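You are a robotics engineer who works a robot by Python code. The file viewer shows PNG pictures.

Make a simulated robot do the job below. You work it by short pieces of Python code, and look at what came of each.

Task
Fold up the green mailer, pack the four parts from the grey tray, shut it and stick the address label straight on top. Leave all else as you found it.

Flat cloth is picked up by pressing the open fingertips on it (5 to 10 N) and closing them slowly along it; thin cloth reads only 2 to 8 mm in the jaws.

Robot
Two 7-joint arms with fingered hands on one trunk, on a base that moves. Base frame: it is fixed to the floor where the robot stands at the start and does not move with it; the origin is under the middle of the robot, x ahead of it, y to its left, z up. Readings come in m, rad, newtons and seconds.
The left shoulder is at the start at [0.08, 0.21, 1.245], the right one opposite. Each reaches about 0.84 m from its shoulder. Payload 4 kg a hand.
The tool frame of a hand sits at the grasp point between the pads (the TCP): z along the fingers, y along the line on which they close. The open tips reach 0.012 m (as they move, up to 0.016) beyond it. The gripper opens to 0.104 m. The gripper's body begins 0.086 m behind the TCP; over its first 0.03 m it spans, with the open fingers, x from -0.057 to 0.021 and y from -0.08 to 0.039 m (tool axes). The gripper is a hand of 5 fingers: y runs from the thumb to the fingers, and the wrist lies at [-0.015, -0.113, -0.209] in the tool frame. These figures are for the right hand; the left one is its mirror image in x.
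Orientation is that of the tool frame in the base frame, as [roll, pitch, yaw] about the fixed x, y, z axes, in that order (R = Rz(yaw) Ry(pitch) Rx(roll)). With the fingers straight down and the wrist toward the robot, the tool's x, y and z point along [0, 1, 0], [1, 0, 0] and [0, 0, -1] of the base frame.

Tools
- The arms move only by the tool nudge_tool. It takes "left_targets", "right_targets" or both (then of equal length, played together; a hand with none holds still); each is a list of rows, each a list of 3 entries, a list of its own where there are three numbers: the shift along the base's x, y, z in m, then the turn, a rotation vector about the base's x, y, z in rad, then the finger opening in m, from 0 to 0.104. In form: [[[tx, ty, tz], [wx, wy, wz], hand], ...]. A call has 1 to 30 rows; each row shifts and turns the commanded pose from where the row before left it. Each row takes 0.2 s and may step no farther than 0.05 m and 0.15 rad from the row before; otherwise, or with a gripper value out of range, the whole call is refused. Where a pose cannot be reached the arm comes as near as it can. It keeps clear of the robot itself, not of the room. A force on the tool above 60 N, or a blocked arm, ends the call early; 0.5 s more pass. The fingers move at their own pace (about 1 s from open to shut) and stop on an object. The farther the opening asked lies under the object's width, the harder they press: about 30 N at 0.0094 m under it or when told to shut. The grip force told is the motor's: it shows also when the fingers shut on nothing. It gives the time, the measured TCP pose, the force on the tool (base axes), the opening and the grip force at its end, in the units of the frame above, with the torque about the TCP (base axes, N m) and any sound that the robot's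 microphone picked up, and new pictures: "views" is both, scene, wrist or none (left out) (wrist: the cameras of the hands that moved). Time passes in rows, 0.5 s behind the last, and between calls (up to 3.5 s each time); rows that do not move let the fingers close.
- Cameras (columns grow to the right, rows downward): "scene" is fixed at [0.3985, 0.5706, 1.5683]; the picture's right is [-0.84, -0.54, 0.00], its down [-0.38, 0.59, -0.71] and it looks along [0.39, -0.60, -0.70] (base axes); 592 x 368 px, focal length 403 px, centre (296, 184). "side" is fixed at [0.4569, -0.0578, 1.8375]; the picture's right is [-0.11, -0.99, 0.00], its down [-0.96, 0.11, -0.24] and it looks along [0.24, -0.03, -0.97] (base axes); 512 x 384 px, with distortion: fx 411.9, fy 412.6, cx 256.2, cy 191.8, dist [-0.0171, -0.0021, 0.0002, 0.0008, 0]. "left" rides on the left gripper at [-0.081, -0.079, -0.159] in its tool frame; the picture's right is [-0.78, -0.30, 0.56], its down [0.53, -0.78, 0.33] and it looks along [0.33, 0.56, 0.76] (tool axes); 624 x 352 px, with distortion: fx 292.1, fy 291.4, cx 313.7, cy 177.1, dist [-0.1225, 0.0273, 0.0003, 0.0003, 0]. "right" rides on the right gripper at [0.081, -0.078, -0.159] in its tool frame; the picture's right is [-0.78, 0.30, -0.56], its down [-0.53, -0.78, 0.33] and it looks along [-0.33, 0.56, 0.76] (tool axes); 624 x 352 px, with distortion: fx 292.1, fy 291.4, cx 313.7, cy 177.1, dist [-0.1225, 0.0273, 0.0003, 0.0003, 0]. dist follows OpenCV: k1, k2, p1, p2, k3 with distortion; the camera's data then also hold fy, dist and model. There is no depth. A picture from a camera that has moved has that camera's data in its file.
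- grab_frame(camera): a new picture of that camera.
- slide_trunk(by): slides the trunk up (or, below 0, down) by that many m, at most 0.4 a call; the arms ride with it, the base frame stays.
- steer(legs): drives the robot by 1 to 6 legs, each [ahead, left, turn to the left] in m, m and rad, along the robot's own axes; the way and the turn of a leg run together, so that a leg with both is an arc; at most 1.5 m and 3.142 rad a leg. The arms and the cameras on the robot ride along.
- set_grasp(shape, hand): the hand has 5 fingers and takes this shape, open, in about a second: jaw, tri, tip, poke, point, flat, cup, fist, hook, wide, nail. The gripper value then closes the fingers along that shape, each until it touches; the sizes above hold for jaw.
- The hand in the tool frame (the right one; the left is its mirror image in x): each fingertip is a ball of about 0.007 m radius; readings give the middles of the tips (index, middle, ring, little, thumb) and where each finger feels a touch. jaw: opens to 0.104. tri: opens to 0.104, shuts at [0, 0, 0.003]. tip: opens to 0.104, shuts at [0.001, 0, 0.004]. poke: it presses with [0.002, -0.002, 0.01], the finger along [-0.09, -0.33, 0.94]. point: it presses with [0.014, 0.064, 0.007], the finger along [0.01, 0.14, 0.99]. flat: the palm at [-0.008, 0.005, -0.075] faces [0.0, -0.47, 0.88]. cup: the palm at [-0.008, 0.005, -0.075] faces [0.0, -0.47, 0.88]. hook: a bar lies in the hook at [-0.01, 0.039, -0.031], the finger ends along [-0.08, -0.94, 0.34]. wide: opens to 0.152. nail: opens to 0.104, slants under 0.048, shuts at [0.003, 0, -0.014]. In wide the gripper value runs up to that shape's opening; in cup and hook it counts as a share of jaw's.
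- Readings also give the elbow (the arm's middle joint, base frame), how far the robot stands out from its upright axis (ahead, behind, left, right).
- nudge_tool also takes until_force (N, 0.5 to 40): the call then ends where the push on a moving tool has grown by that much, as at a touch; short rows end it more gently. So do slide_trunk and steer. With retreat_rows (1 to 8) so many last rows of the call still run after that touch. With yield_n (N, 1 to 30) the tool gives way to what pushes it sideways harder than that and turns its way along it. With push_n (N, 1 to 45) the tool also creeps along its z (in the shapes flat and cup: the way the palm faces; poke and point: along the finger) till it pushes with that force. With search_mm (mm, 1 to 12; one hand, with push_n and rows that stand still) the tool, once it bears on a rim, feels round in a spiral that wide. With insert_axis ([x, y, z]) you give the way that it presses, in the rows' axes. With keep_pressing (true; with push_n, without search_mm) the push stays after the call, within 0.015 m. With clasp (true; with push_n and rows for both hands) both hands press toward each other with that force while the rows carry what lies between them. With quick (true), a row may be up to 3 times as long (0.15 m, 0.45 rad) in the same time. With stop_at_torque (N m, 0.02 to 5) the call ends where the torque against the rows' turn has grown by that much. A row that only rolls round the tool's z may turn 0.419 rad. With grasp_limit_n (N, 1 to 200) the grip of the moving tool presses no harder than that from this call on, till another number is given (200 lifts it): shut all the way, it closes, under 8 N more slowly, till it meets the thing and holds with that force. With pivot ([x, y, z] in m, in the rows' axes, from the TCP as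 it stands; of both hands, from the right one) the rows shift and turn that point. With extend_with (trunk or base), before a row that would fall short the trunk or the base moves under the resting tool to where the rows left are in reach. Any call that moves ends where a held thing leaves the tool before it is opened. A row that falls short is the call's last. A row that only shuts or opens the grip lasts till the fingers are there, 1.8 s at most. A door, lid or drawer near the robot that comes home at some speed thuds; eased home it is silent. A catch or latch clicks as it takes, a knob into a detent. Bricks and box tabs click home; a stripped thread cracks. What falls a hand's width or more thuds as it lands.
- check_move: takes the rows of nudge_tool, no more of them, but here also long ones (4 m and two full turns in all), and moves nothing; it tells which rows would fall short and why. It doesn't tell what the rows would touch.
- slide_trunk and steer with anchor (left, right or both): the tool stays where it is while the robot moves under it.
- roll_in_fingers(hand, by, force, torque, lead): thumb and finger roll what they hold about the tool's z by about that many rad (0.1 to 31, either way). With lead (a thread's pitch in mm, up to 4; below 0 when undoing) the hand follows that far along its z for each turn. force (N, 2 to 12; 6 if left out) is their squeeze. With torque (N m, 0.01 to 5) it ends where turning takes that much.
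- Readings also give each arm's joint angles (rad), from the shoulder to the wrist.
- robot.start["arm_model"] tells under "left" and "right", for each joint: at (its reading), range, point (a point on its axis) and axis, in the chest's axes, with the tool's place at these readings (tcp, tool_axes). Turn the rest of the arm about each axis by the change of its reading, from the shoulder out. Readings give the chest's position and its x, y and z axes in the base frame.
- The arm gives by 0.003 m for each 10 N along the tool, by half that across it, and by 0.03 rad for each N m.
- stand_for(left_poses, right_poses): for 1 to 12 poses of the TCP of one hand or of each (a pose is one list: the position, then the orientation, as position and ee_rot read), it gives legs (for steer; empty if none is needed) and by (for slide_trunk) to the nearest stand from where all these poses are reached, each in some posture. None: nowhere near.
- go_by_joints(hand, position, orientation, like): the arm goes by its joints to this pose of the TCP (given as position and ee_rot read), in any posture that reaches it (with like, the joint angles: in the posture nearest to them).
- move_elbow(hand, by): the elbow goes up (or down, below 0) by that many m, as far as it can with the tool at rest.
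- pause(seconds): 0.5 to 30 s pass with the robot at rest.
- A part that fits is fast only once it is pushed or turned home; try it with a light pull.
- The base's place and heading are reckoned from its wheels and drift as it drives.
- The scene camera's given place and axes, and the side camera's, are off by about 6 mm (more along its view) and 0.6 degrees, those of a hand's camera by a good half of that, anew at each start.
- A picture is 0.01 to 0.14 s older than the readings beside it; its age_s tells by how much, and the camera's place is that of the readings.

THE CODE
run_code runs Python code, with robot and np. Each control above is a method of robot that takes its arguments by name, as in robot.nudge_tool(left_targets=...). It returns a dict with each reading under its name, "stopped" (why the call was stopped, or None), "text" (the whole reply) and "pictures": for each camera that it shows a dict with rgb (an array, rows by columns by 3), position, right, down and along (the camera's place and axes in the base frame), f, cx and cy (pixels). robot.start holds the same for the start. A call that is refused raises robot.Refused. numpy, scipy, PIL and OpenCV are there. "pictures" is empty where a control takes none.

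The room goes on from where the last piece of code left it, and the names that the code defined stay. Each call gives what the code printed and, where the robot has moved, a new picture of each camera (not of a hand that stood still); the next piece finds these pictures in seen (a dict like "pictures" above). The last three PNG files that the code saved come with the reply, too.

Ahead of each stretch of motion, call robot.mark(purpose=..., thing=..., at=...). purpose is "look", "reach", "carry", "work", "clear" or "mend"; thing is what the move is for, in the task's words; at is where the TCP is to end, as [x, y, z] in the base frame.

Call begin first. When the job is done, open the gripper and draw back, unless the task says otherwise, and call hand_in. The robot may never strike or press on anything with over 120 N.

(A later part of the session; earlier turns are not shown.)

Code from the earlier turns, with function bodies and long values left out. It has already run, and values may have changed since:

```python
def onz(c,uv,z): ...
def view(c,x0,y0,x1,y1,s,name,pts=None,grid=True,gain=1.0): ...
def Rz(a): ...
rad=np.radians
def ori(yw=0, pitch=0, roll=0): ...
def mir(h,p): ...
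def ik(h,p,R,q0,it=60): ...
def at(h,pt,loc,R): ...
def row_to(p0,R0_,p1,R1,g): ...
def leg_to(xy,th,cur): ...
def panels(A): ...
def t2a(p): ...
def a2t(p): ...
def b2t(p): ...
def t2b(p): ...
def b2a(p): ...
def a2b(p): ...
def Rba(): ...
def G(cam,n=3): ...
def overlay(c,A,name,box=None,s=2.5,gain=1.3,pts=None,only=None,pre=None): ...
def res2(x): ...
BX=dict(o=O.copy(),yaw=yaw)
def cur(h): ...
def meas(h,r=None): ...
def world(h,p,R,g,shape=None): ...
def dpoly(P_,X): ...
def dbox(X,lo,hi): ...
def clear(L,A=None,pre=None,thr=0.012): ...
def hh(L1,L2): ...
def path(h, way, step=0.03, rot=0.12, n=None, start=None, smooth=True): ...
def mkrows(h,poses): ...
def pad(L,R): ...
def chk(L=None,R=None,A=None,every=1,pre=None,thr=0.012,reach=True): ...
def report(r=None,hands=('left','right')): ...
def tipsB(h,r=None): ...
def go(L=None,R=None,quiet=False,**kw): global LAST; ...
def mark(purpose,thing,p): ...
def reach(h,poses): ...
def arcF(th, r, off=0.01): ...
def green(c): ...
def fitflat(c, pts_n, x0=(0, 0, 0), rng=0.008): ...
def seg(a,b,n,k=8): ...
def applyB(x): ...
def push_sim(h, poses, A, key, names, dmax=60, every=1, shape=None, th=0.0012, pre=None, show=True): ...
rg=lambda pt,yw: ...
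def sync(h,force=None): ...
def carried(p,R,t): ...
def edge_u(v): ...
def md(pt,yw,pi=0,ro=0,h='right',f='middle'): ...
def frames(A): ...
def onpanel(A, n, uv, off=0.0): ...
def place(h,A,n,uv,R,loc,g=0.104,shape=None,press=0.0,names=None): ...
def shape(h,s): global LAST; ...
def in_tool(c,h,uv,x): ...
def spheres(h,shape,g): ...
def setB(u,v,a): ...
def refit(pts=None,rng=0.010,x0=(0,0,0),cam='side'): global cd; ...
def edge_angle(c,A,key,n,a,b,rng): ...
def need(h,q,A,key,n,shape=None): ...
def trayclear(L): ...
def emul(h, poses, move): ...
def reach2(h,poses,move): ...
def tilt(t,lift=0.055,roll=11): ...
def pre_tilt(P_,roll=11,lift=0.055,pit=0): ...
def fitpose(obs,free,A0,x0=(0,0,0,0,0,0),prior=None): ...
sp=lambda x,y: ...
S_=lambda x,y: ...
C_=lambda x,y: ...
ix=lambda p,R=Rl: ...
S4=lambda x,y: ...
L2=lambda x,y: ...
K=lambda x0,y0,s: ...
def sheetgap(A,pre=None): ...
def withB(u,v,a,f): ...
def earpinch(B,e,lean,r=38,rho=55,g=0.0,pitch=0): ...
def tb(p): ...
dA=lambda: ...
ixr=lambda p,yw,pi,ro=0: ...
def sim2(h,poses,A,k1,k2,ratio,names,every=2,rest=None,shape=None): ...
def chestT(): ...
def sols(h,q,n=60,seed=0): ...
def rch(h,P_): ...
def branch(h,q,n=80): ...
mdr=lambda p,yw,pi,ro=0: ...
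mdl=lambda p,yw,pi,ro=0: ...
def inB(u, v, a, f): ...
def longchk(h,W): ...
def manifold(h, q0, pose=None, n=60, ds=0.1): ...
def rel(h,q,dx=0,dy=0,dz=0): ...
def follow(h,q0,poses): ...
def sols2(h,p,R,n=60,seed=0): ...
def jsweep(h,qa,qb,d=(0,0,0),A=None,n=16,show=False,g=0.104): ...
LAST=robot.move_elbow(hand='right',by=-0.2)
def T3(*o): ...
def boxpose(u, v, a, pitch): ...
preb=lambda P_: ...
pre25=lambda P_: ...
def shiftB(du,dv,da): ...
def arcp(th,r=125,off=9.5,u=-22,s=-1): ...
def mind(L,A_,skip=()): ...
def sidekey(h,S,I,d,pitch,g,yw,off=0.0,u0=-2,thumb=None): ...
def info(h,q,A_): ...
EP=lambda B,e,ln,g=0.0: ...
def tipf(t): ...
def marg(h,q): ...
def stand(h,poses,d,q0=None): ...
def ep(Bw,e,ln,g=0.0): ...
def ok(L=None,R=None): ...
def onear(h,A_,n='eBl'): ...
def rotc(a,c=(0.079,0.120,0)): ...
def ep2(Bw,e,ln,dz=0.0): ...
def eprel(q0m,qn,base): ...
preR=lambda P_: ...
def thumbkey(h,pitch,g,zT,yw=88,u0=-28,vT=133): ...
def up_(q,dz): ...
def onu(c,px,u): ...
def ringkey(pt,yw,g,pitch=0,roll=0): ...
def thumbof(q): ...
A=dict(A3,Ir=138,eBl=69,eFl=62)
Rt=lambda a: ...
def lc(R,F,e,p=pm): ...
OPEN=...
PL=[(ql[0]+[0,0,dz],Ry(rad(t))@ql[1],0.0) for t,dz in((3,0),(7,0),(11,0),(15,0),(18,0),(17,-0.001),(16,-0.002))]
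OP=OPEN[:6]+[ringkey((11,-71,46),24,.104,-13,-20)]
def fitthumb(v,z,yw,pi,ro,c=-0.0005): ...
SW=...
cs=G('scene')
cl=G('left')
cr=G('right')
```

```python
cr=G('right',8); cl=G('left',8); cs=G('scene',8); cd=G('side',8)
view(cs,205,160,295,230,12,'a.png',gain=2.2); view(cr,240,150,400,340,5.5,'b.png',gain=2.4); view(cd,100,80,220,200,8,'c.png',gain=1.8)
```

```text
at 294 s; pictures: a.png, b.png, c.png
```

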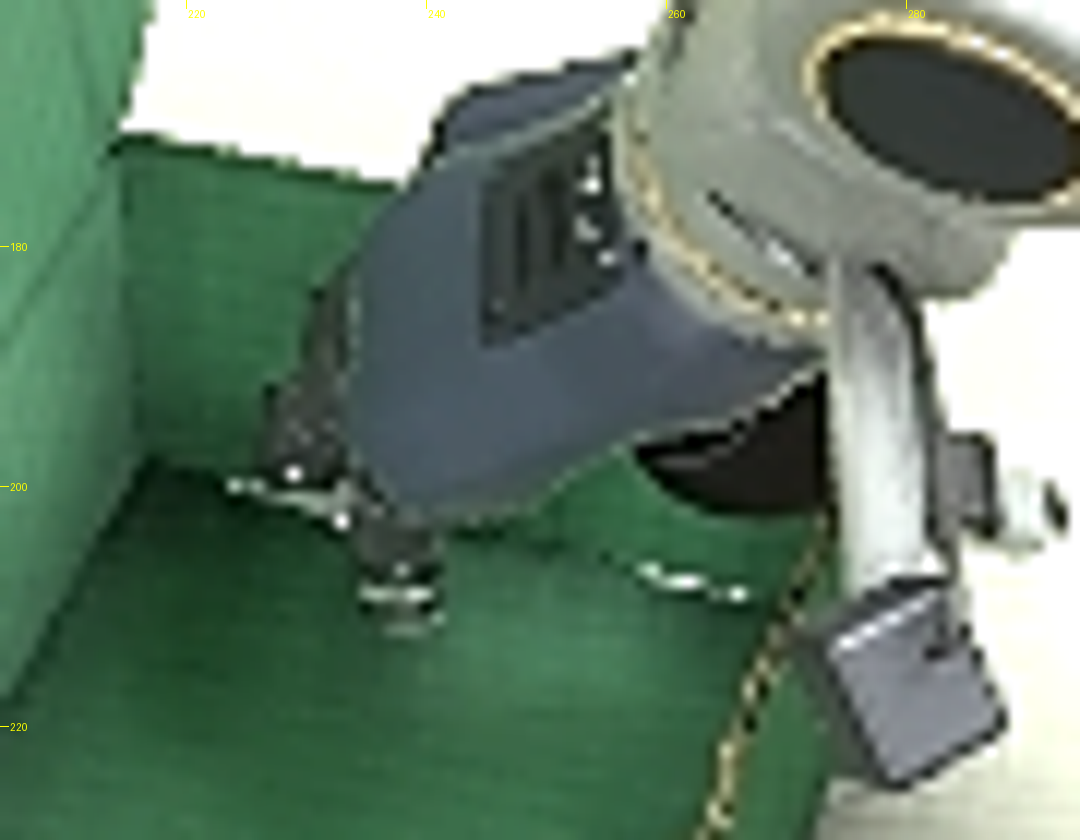

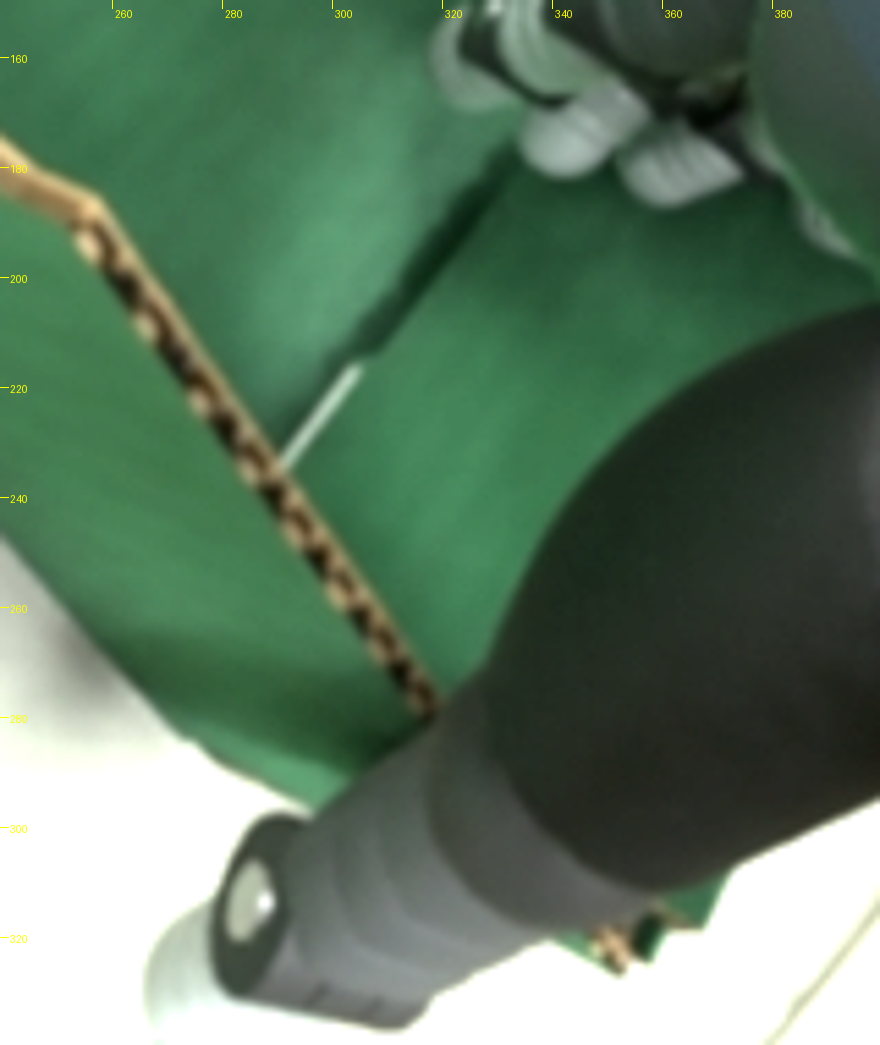

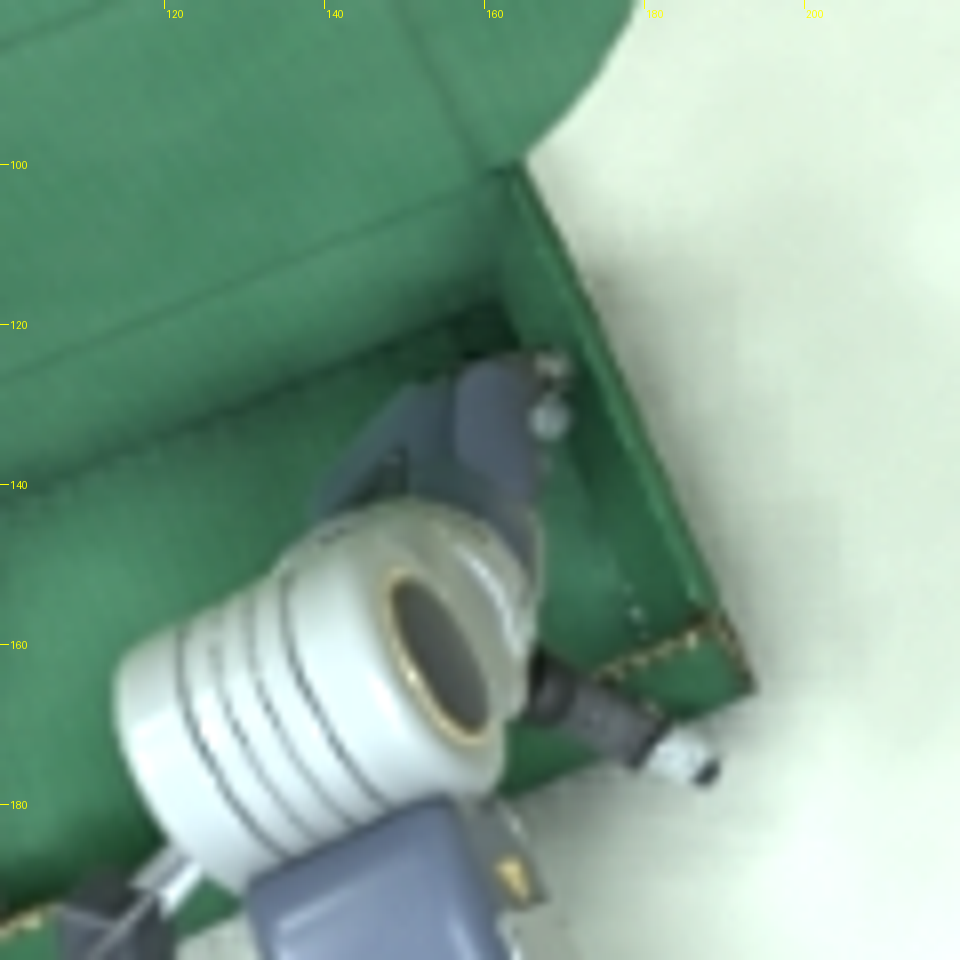

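```python
ks=K(205,160,12); kr=K(240,150,5.5); kd=K(100,80,8)
c=np.array([0.079,0.12,0]); a=2.3; o=c-Rz(rad(a))@c; shiftB(o[0]*1000,o[1]*1000-2.5,a)
print('tab',np.round(T3((cs,ks(641,567)),(cr,kr(360,366)))*1000,1))
print('F top',np.round(T3((cd,kd(716,621)),(cr,kr(620,968)))*1000,1))
print('base corner',np.round(T3((cd,kd(756,690)),(cr,kr(222,765)))*1000,1),np.round(t2b(onz(cr,kr(222,765),BX['o'][2]-0.002))*1000,1),np.round(t2b(onz(cd,kd(756,690),BX['o'][2]-0.002))*1000,1))
print('tab on floor',np.round(t2b(onz(cr,kr(360,366),BX['o'][2]))*1000,1),np.round(t2b(onz(cs,ks(641,567),BX['o'][2]))*1000,1))
print('spine back',np.round(T3((cd,kd(515,166)),(cs,ks(122,145)))*1000,1))
print(np.round(tipsB('right')*1000).tolist())
A.update(F=88,Ir=162,eFl=60,eBl=65)
overlay(cs,A,'a.png',box=(180,140,320,320),s=5.5,gain=1.6); overlay(cl,A,'b.png',box=(100,0,420,290),s=3.4,gain=1.8);overlay(cr,A,'c.png',s=2,gain=1.9)
```

```text
box [ 59.1 104.5  -1. ] 29.5
tab [-32.1 -86.5  19.7]
F top [ -78.5 -118.5   73.2]
base corner [ -77.6 -120.     6.3] [ -73.6 -129.5   -2. ] [ -76.3 -119.8   -2. ]
tab on floor [ -19.7 -102.3    0. ] [ -25.1 -104.7    0. ]
spine back [  79.1 -117.1   76.4]
[[8.0, -69.0, 19.0], [13.0, -84.0, 24.0], [20.0, -95.0, 33.0], [21.0, -102.0, 57.0], [-105.0, -96.0, 47.0]]
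at 294 s; pictures: a.png, b.png, c.png
```

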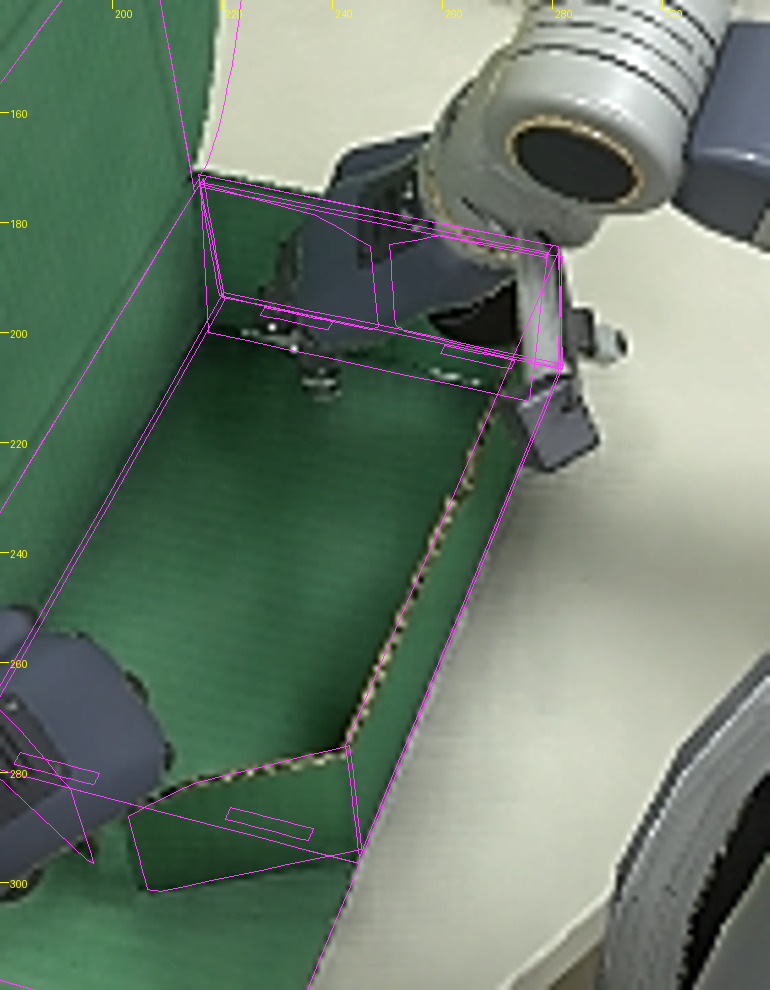

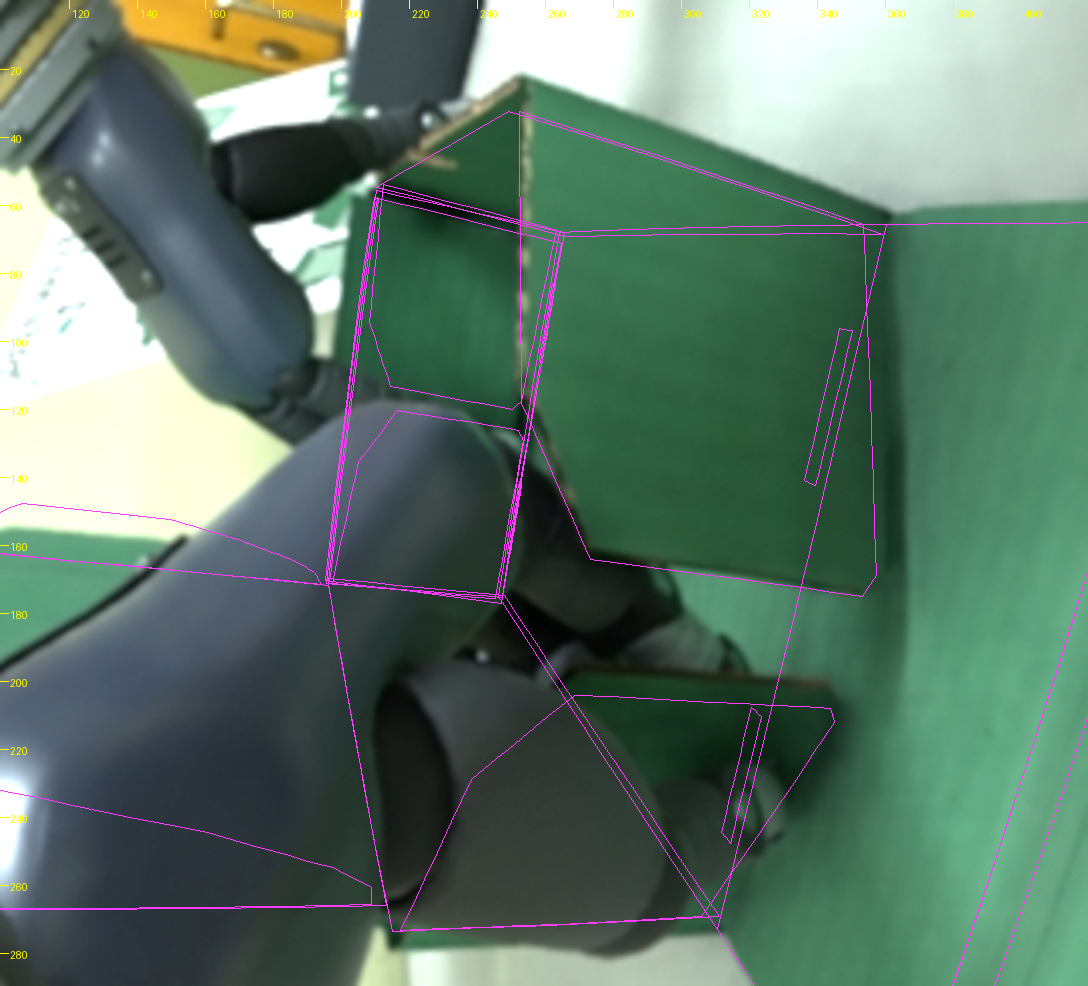

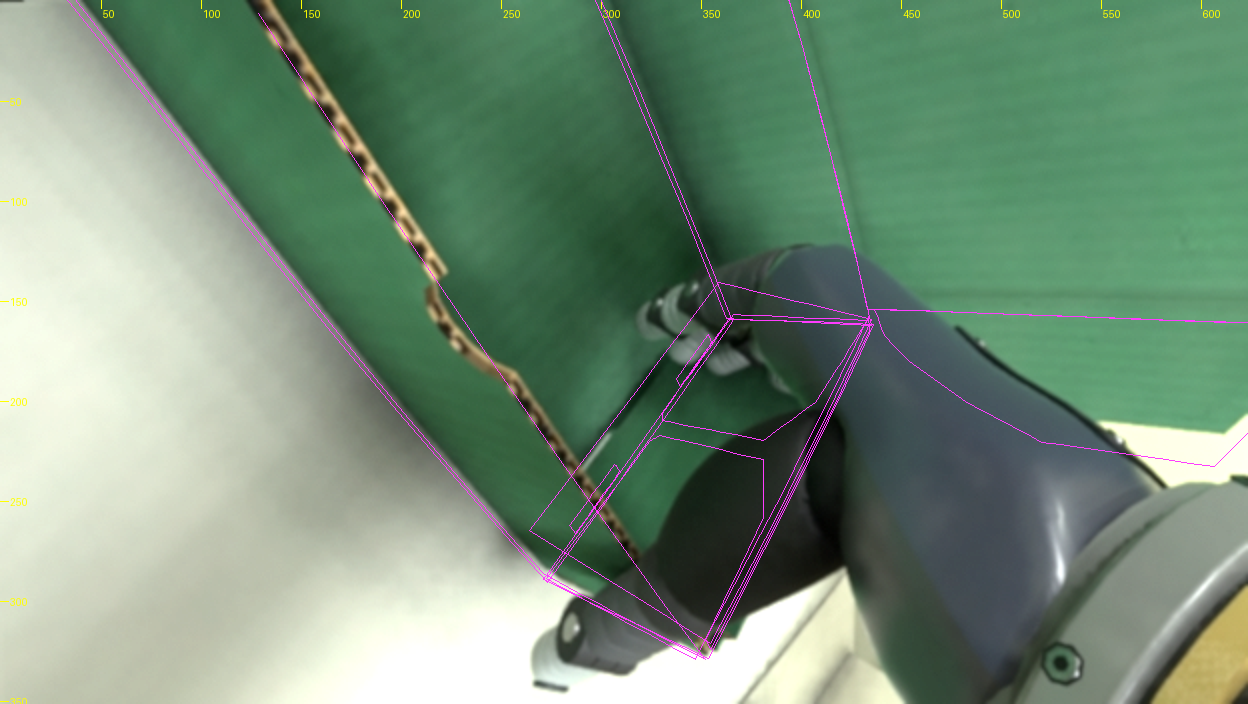

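```python
shiftB(1.5,1.5,0); A.update(F=89,Ir=164)
print(np.round(tipsB('right')*1000).tolist()); pc,Rc0=cur('right'); print('cmd ring',np.round((pc+Rc0@[-0.027,0.06,0])*1000,1),'yaw',np.degrees(np.arctan2(Rc0[1,1],Rc0[0,1])))
KK=[((13,-102,31),12,.104,-13,-23),((7,-102,31),15,.104,-14,-21),((3,-102,31),21,.104,-15,-18),((2,-102,31),28,.104,-15,-15),((2,-102,31),35,.104,-14,-12),((2,-102,31),42,.104,-13,-9),((3,-102,31),49,.098,-11,-7),((4,-102,31),56,.088,-9,-5),((5,-102,31),63,.076,-7,-3),((6,-102,31),70,.064,-5,-2),((7,-102,31),77,.052,-3,-1),((8,-103,30),83,.040,-2,0),((8,-103,30),88,.030,-1,0)]
way=[ringkey(*k) for k in KK]
for q in way: print(np.round(q[0]*1000),thumbof(q),clear(world('right',*q),A,thr=0.009))
print(rch('right',way),stand('right',way[::4],(0,0,0))[0])
```

```text
box [ 59.7 106.6  -1. ] 29.5
[[7.0, -70.0, 19.0], [12.0, -85.0, 24.0], [18.0, -96.0, 33.0], [20.0, -104.0, 57.0], [-106.0, -97.0, 47.0]]
cmd ring [  17.6 -102.8   30. ] yaw 9.700000000000001
[-52. -90.  34.] [-109. -104.   45.] {'base': 'index 8', 'F': 'thumb -1', 'eBr': 'little 2', 'Sr': 'little 5', 'Pr': 'little 3', 'Ir': 'little -6'}
[-58. -93.  36.] [-115. -110.   48.] {'F': 'thumb 6', 'eBr': 'little 2', 'Sr': 'little 5', 'Pr': 'little 2', 'Ir': 'little -7'}
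[ -62. -100.   38.] [-117. -121.   51.] {'eBr': 'little 1', 'Sr': 'little 4', 'Pr': 'little 0', 'Ir': 'little -7'}
[ -63. -107.   40.] [-114. -135.   53.] {'eBr': 'little 1', 'Sr': 'little 4', 'Pr': 'little -1', 'Ir': 'little -7'}
[ -62. -115.   40.] [-110. -149.   52.] {'eBr': 'little 1', 'Sr': 'little 4', 'Pr': 'little -2', 'Ir': 'little -6'}
[ -60. -122.   40.] [-104. -162.   51.] {'eBr': 'little 1', 'Sr': 'little 3', 'Pr': 'little -4', 'Ir': 'little -7'}
[ -54. -127.   39.] [ -91. -170.   47.] {'eBr': 'little 1', 'Sr': 'little 3', 'Pr': 'little -3', 'Ir': 'little -7'}
[ -47. -130.   37.] [ -76. -173.   42.] {'eBr': 'little 3', 'Sr': 'little 5', 'Pr': 'little -1', 'Ir': 'little -7'}
[ -40. -131.   35.] [ -61. -172.   38.] {'eBr': 'little 4', 'Sr': 'little 7', 'Pr': 'little 2', 'Ir': 'ring -6'}
[ -33. -130.   34.] [ -47. -168.   34.] {'eBr': 'little 5', 'Sr': 'little 8', 'Pr': 'little 5', 'Ir': 'ring -6'}
[ -27. -129.   32.] [ -35. -162.   31.] {'eBr': 'little 6', 'Sr': 'little 9', 'Ir': 'ring -6'}
[ -22. -127.   31.] [ -26. -155.   29.] {'eBr': 'little 6', 'Ir': 'ring -7'}
[ -20. -125.   30.] [ -21. -148.   28.] {'eFr': 'middle 8', 'eBr': 'little 7', 'Ir': 'ring -7'}
every row is in reach [(np.float64(0.83), 6), (np.float64(0.99), 6), (np.float64(0.61), 4), (np.float64(-0.22), 4)]
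at 294 s; pictures: scene, side
```

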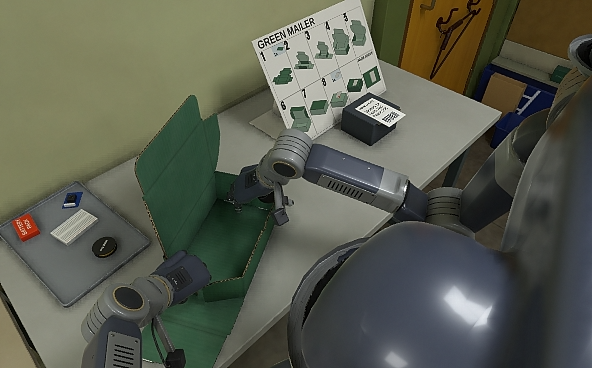

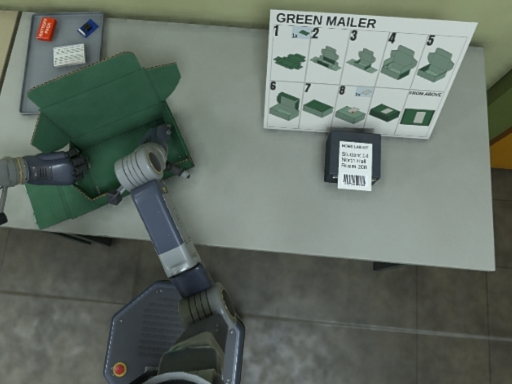

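```python
KK=[((13,-102,31),12,.104,-13,-23),((7,-102,31),15,.104,-14,-22),((3,-101,31),21,.104,-15,-21),((2,-101,31),28,.104,-15,-19),((2,-101,31),35,.104,-14,-17),((2,-101,31),42,.104,-12,-15),((3,-101,31),49,.096,-10,-12),((4,-101,31),56,.084,-8,-9),((5,-101,30),62,.070,-6,-6),((6,-101,30),68,.056,-4,-3),((7,-102,29),72,.042,-2,-1),((7,-103,28),75,.030,-1,0),((7,-104,27),76,.020,0,0)]
way=[ringkey(*k) for k in KK]
for q in way[2:]: print(thumbof(q),clear(world('right',*q),A,thr=0.005))
qf=(way[-1][0]+[0,-0.001,-0.002],way[-1][1],0.0); print(np.round(qf[0]*1000))
ok(R=way+[qf])
mark('work','green mailer: press the right inner wall out against the ears',qf[0])
go(R=way+[qf,qf,qf],grasp_limit_n=200)
print(np.round(tipsB('right')*1000).tolist()); print([l for l in LAST['text'].split('\n') if 'sound' in l or 'click' in l or 'heard' in l])
cs=G('scene'); cd=G('side'); cl=G('left'); cr=G('right')
A.update(Ir=178,F=90)
overlay(cs,A,'a.png',box=(180,140,320,320),s=5.5,gain=1.6); view(cr,160,80,420,340,4,'b.png',gain=2.0);overlay(cd,A,'c.png',box=(0,40,260,230),s=4.6,gain=1.4)
```

```text
[-117. -121.   50.] {'eBr': 'little 3', 'Pr': 'little 4', 'Ir': 'little -5'}
[-115. -135.   51.] {'eBr': 'little 4', 'Pr': 'little 3', 'Ir': 'ring -5'}
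[-110. -149.   50.] {'eBr': 'little 4', 'Pr': 'little 2', 'Ir': 'ring -5'}
[-104. -162.   46.] {'eBr': 'little 4', 'Pr': 'little 0', 'Ir': 'ring -5'}
[ -90. -168.   42.] {'eBr': 'little 4', 'Pr': 'little 0', 'Ir': 'ring -5'}
[ -74. -169.   38.] {'eBr': 'little 4', 'Pr': 'little 2', 'Ir': 'ring -5'}
[ -59. -165.   33.] {'eBr': 'little 5', 'Pr': 'little 4', 'Ir': 'ring -5'}
[ -46. -158.   31.] {'eBr': 'little 5', 'Ir': 'ring -5'}
[ -37. -149.   28.] {'eBr': 'little 4', 'Ir': 'ring -7'}
[ -31. -140.   26.] {'eBr': 'little 4', 'Ir': 'little -7'}
[ -28. -132.   24.] {'eBr': 'little 3', 'Sr': 'thumb 2', 'Ir': 'middle -6'}
[ -24. -116.   25.]
t 298.0 stopped None {'left_mean force': [-0.62, -0.58, 22.03], 'left_touch': [[-0.0055, 0.004, 0.0043], [0.0127, -0.0002, 0.0023], [0.0263, -0.0015, -0.0002], [0.0409, -0.004, -0.0134], [0.0017, -0.0008, 0.0024]], 'right_mean force': [0.16, 2.1, -1.05], 'right_touch': [[0.0049, 0.0262, 0.0017], [-0.0125, 0.0302, 0.0008], None, None, None]}
  left p [ 30.5 141.3  16. ] err [ 0.8 -1.2 10.6] 1.4deg F [-1.4  0.1 21.9] gap 0.0 grip 30.1 elbow z 0.27
  right p [ -22.5 -113.6   26.8] err [1.1 2.4 1.8] 0.3deg F [ 1.8  2.6 -2.7] gap 0.048 grip 15.3 elbow z 0.25
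[[-21.0, -82.0, 23.0], [-3.0, -81.0, 24.0], [18.0, -71.0, 26.0], [33.0, -70.0, 45.0], [-29.0, -135.0, 25.0]]
[]
at 300 s; pictures: scene, right, side, a.png, b.png, c.png
```

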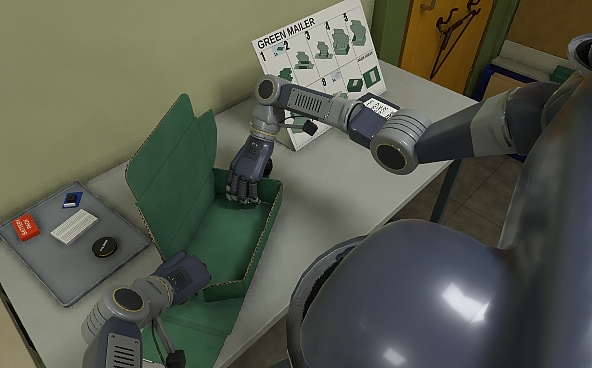

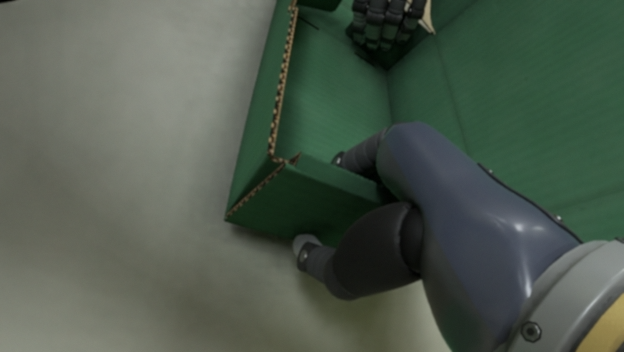

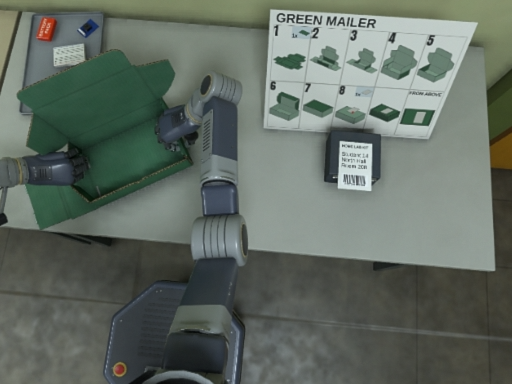

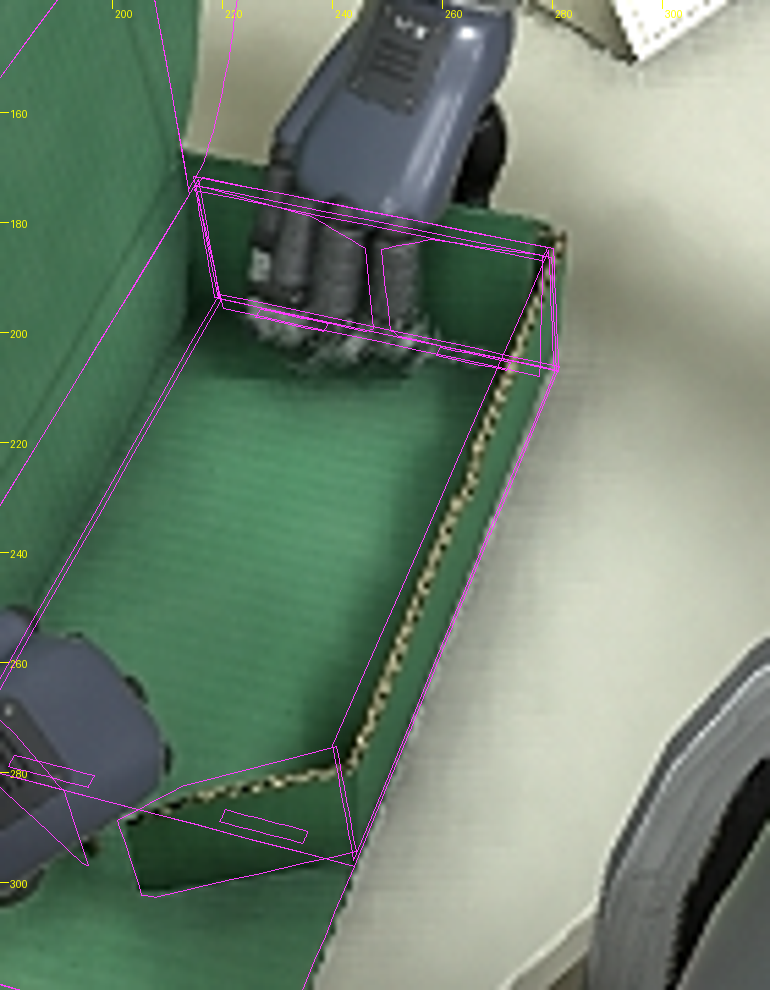

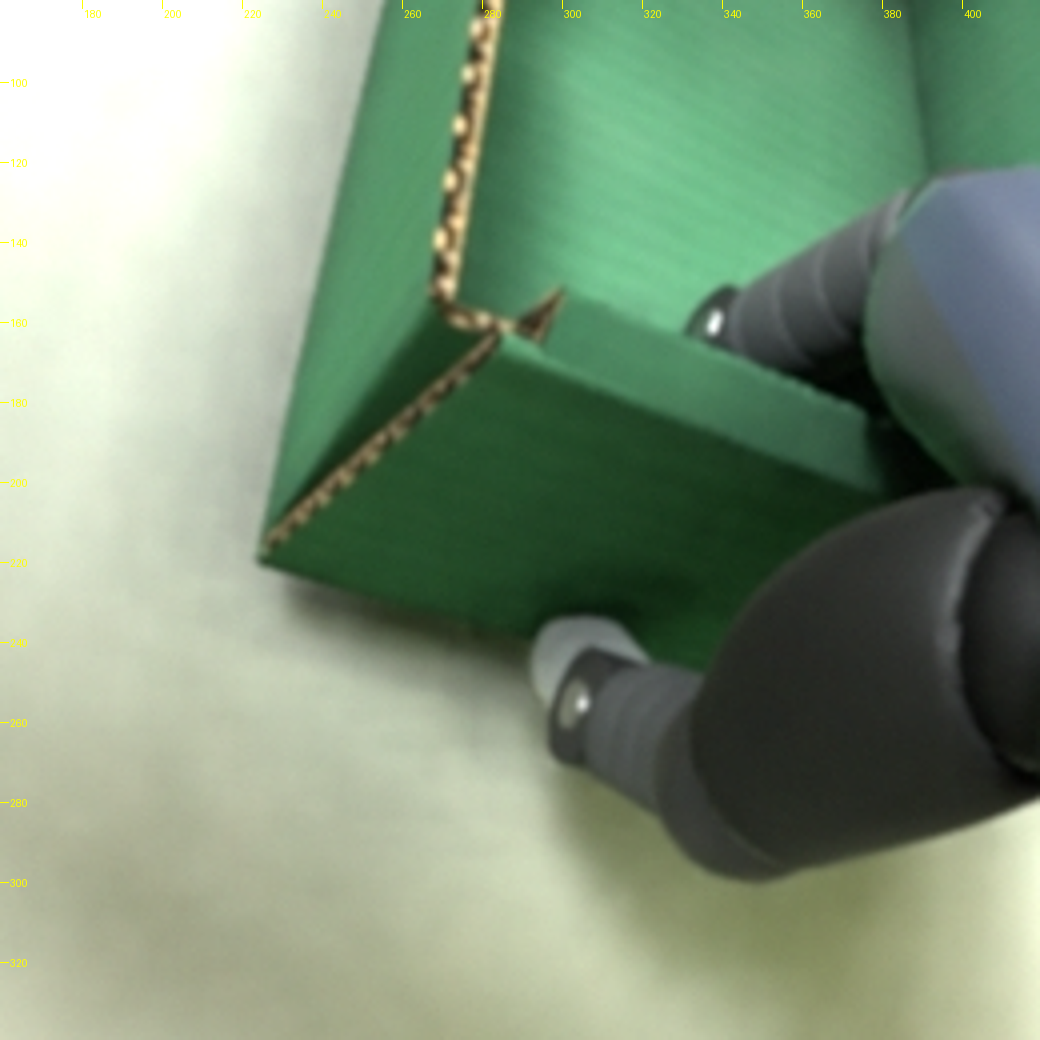

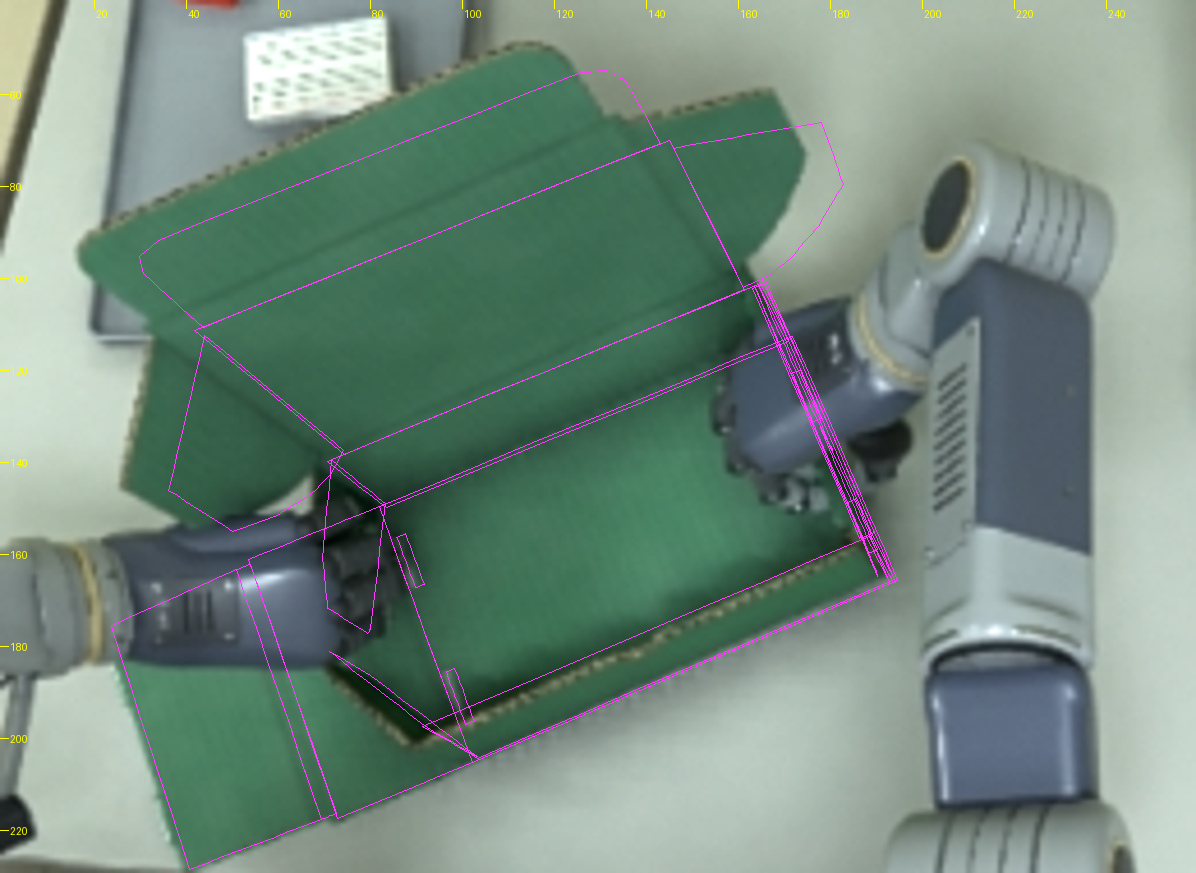

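```python
print([l for l in LAST['text'].split('\n') if l.startswith('right')])
for i in range(2):
    LAST=robot.pause(seconds=0.5); report(hands=('right',)); print(np.round(np.array(LAST['right_fingertips'])*1000,1).tolist())
cs=G('scene',1); cl=G('left',1); cr=G('right',1)
view(cs,200,140,300,230,9,'a.png',gain=1.9); view(cr,200,100,420,300,4.5,'b.png',gain=2.0); view(cl,100,0,330,200,5,'c.png',gain=1.9)
```

```text
['right_position: [0.8335, 0.099, 0.8795]', 'right_ee_rot: [-3.138, -0.003, -3.075]', 'right_contact_force: [0.9, 3.0, -2.7]', 'right_mean force: [0.16, 2.1, -1.05]', 'right_torque: [-0.05, 0.0, -0.02]', 'right_finger_gap: 0.048', 'right_finger_force: 15.3', 'right_shape: jaw', 'right_fingertips: [[0.0064, 0.0308, 0.0037], [-0.011, 0.036, 0.003], [-0.0288, 0.0514, 0.0007], [-0.0434, 0.0559, -0.0181], [0.0015, -0.0223, 0.0018]]', 'right_touch: [[0.0049, 0.0262, 0.0017], [-0.0125, 0.0302, 0.0008], -, -, -]', 'right_joint angles: [-0.019, 0.974, -0.195, 0.485, 0.798, -1.571, -1.765]', 'right_elbow: [0.5568, 0.0076, 1.1045]', "right joints allow a turn about the tool's z of: [3.665, -0.175]"]
t 300.2 stopped None {'left_mean force': [-0.82, 1.76, 22.38], 'left_touch': [[-0.0049, 0.004, 0.004], [0.012, 0.0004, 0.0038], [0.0263, -0.0015, -0.0015], [0.0409, -0.0042, -0.013], [0.0019, -0.0015, 0.0019]], 'right_mean force': [-0.49, -2.26, 0.13], 'right_touch': [[0.0046, 0.0053, 0.003], [-0.0127, 0.0086, 0.0021], None, [-0.0477, 0.0196, -0.0661], [0.0025, -0.0034, 0.0008]]}
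  right p [ -25.6 -116.6   26.3] err [-2.  -0.6  1.3] 1.0deg F [-1.6 -2.2 -0.2] gap 0.015 grip 29.9 elbow z 0.25
[[5.3, 9.0, 3.0], [-10.2, 12.5, 2.9], [-26.9, 25.1, -0.4], [-43.3, 44.5, -13.0], [0.9, -9.3, 0.7]]
t 300.7 stopped None {'left_mean force': [-0.36, 2.08, 22.13], 'left_touch': [[-0.0047, 0.0041, 0.0036], [0.0123, 0.0005, 0.0023], [0.0261, -0.0022, -0.0013], [0.0412, -0.0047, -0.0137], [0.0014, -0.001, 0.0027]], 'right_mean force': [-1.23, -3.34, -0.06], 'right_touch': [[0.0049, 0.0049, 0.0034], [-0.0127, 0.0086, 0.0032], None, [-0.0489, 0.0197, -0.0658], [0.0019, -0.004, 0.0001]]}
  right p [ -25.1 -116.9   26.6] err [-1.6 -1.   1.6] 1.1deg F [-1.5 -2.8  0.2] gap 0.0137 grip 30.0 elbow z 0.25
[[5.3, 9.0, 3.0], [-11.4, 13.8, 2.4], [-27.2, 19.0, -1.0], [-42.9, 42.8, -13.4], [0.9, -9.3, 0.7]]
at 301 s; pictures: scene, right, side, a.png, b.png, c.png
```

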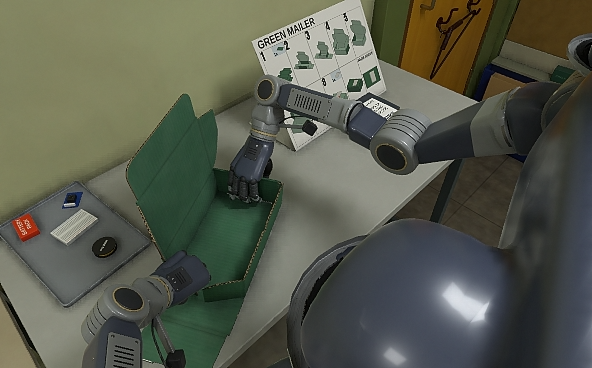

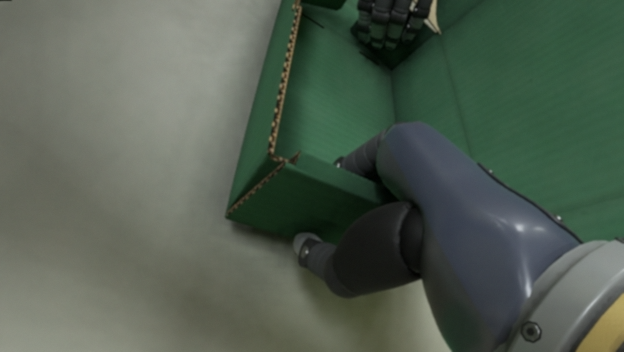

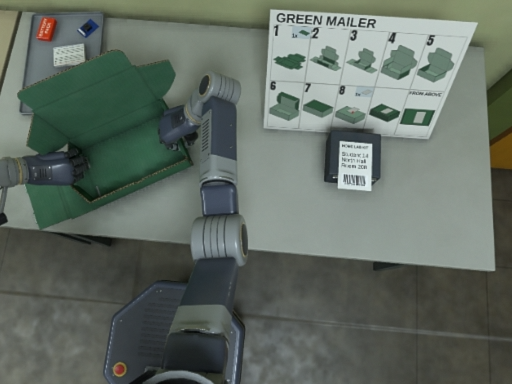

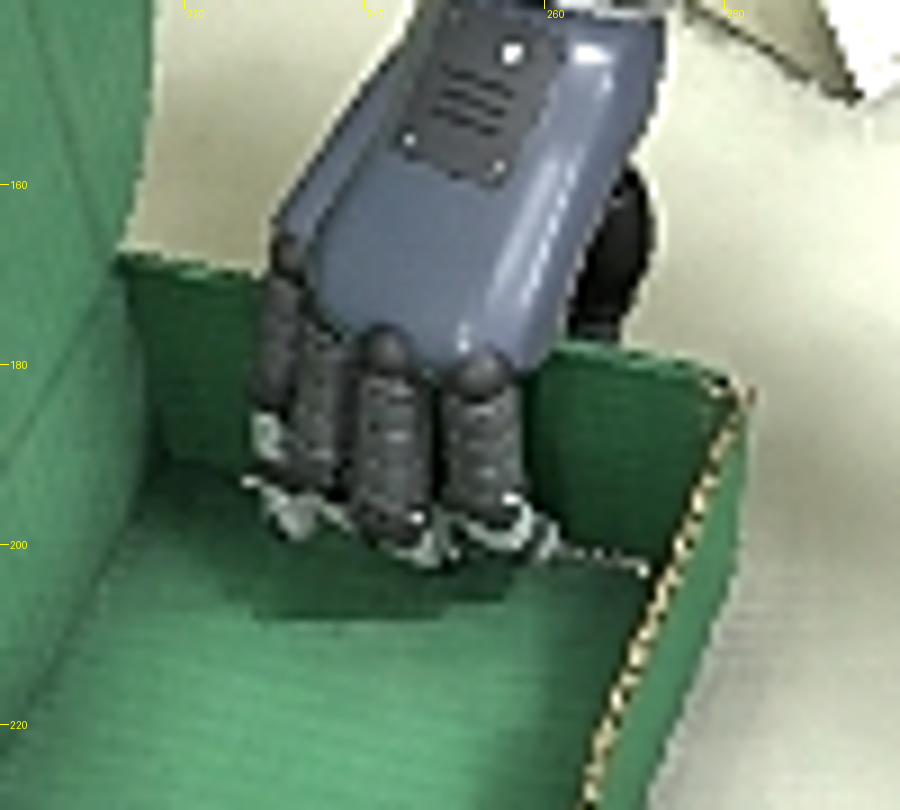

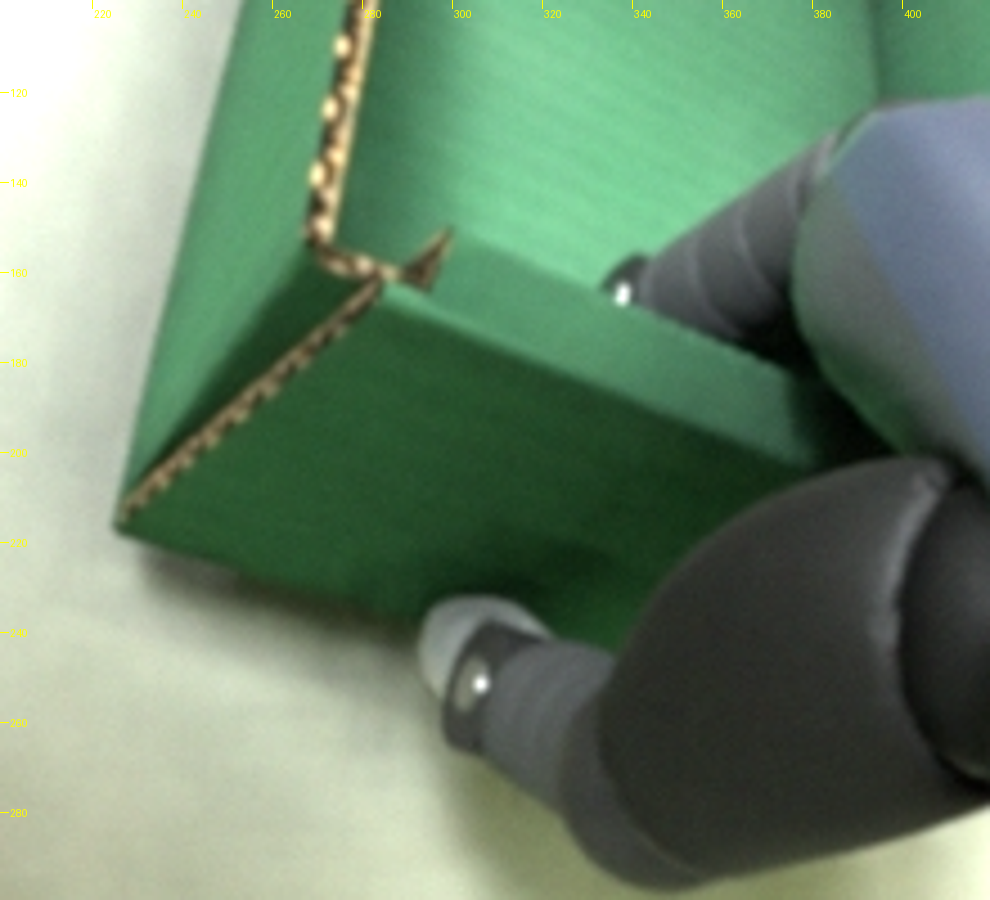

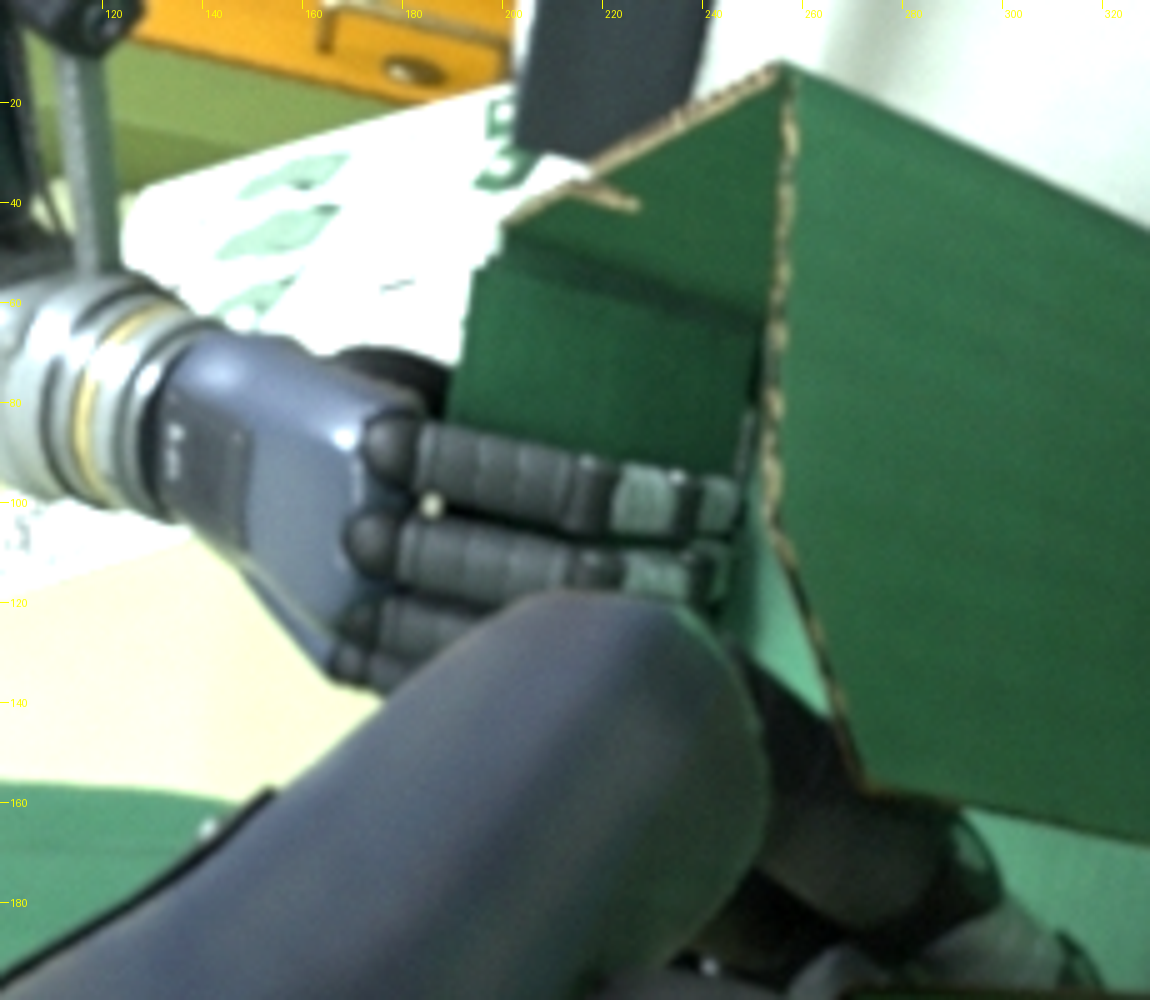

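```python
def snd(r=None): return [l for l in (r or LAST)['text'].split('\n') if any(w in l for w in('sound','click','heard','micro','thud'))]
p,R=cur('right')
PR=[(p+[0,0,-0.003*i],R,0.0) for i in range(1,9)]
mark('work','green mailer: press the right wall down so its tabs drop in',PR[4][0])
go(R=PR,until_force=32); print(snd()); sync('left')
print(np.round(tipsB('right')*1000).tolist())
cs=G('scene',1); cl=G('left',1); cr=G('right',1)
view(cs,200,140,300,230,9,'a.png',gain=1.9); view(cr,200,100,420,300,4.5,'b.png',gain=2.0); view(cl,100,0,330,200,5,'c.png',gain=1.9)
```

```text
t 302.6 stopped None {'left_touch': [[-0.0053, 0.0043, 0.0048], [0.0122, 0.0003, 0.003], [0.0277, -0.0023, -0.0012], [0.0425, -0.002, -0.0129], [0.0016, -0.0012, 0.0022]], 'right_touch': [[0.0072, 0.0066, 0.0082], [-0.0114, 0.0079, 0.0025], [-0.0276, 0.0122, -0.001], None, [0.0034, -0.0047, 0.0021]]}
  left p [ 30.3 141.8  17.1] err [ 0.6 -0.7 11.7] 1.2deg F [ 1.9 -2.1 21.5] gap 0.0 grip 30.1 elbow z 0.27
  right p [ -23.5 -118.    10.8] err [ 0.1 -2.   9.8] 0.4deg F [-2.7 -3.5 14. ] gap 0.0105 grip 30.0 elbow z 0.25
[]
[[-29.0, -108.0, 8.0], [-9.0, -108.0, 8.0], [7.0, -108.0, 12.0], [27.0, -89.0, 24.0], [-28.0, -126.0, 9.0]]
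at 303 s; pictures: scene, right, side, a.png, b.png, c.png
```

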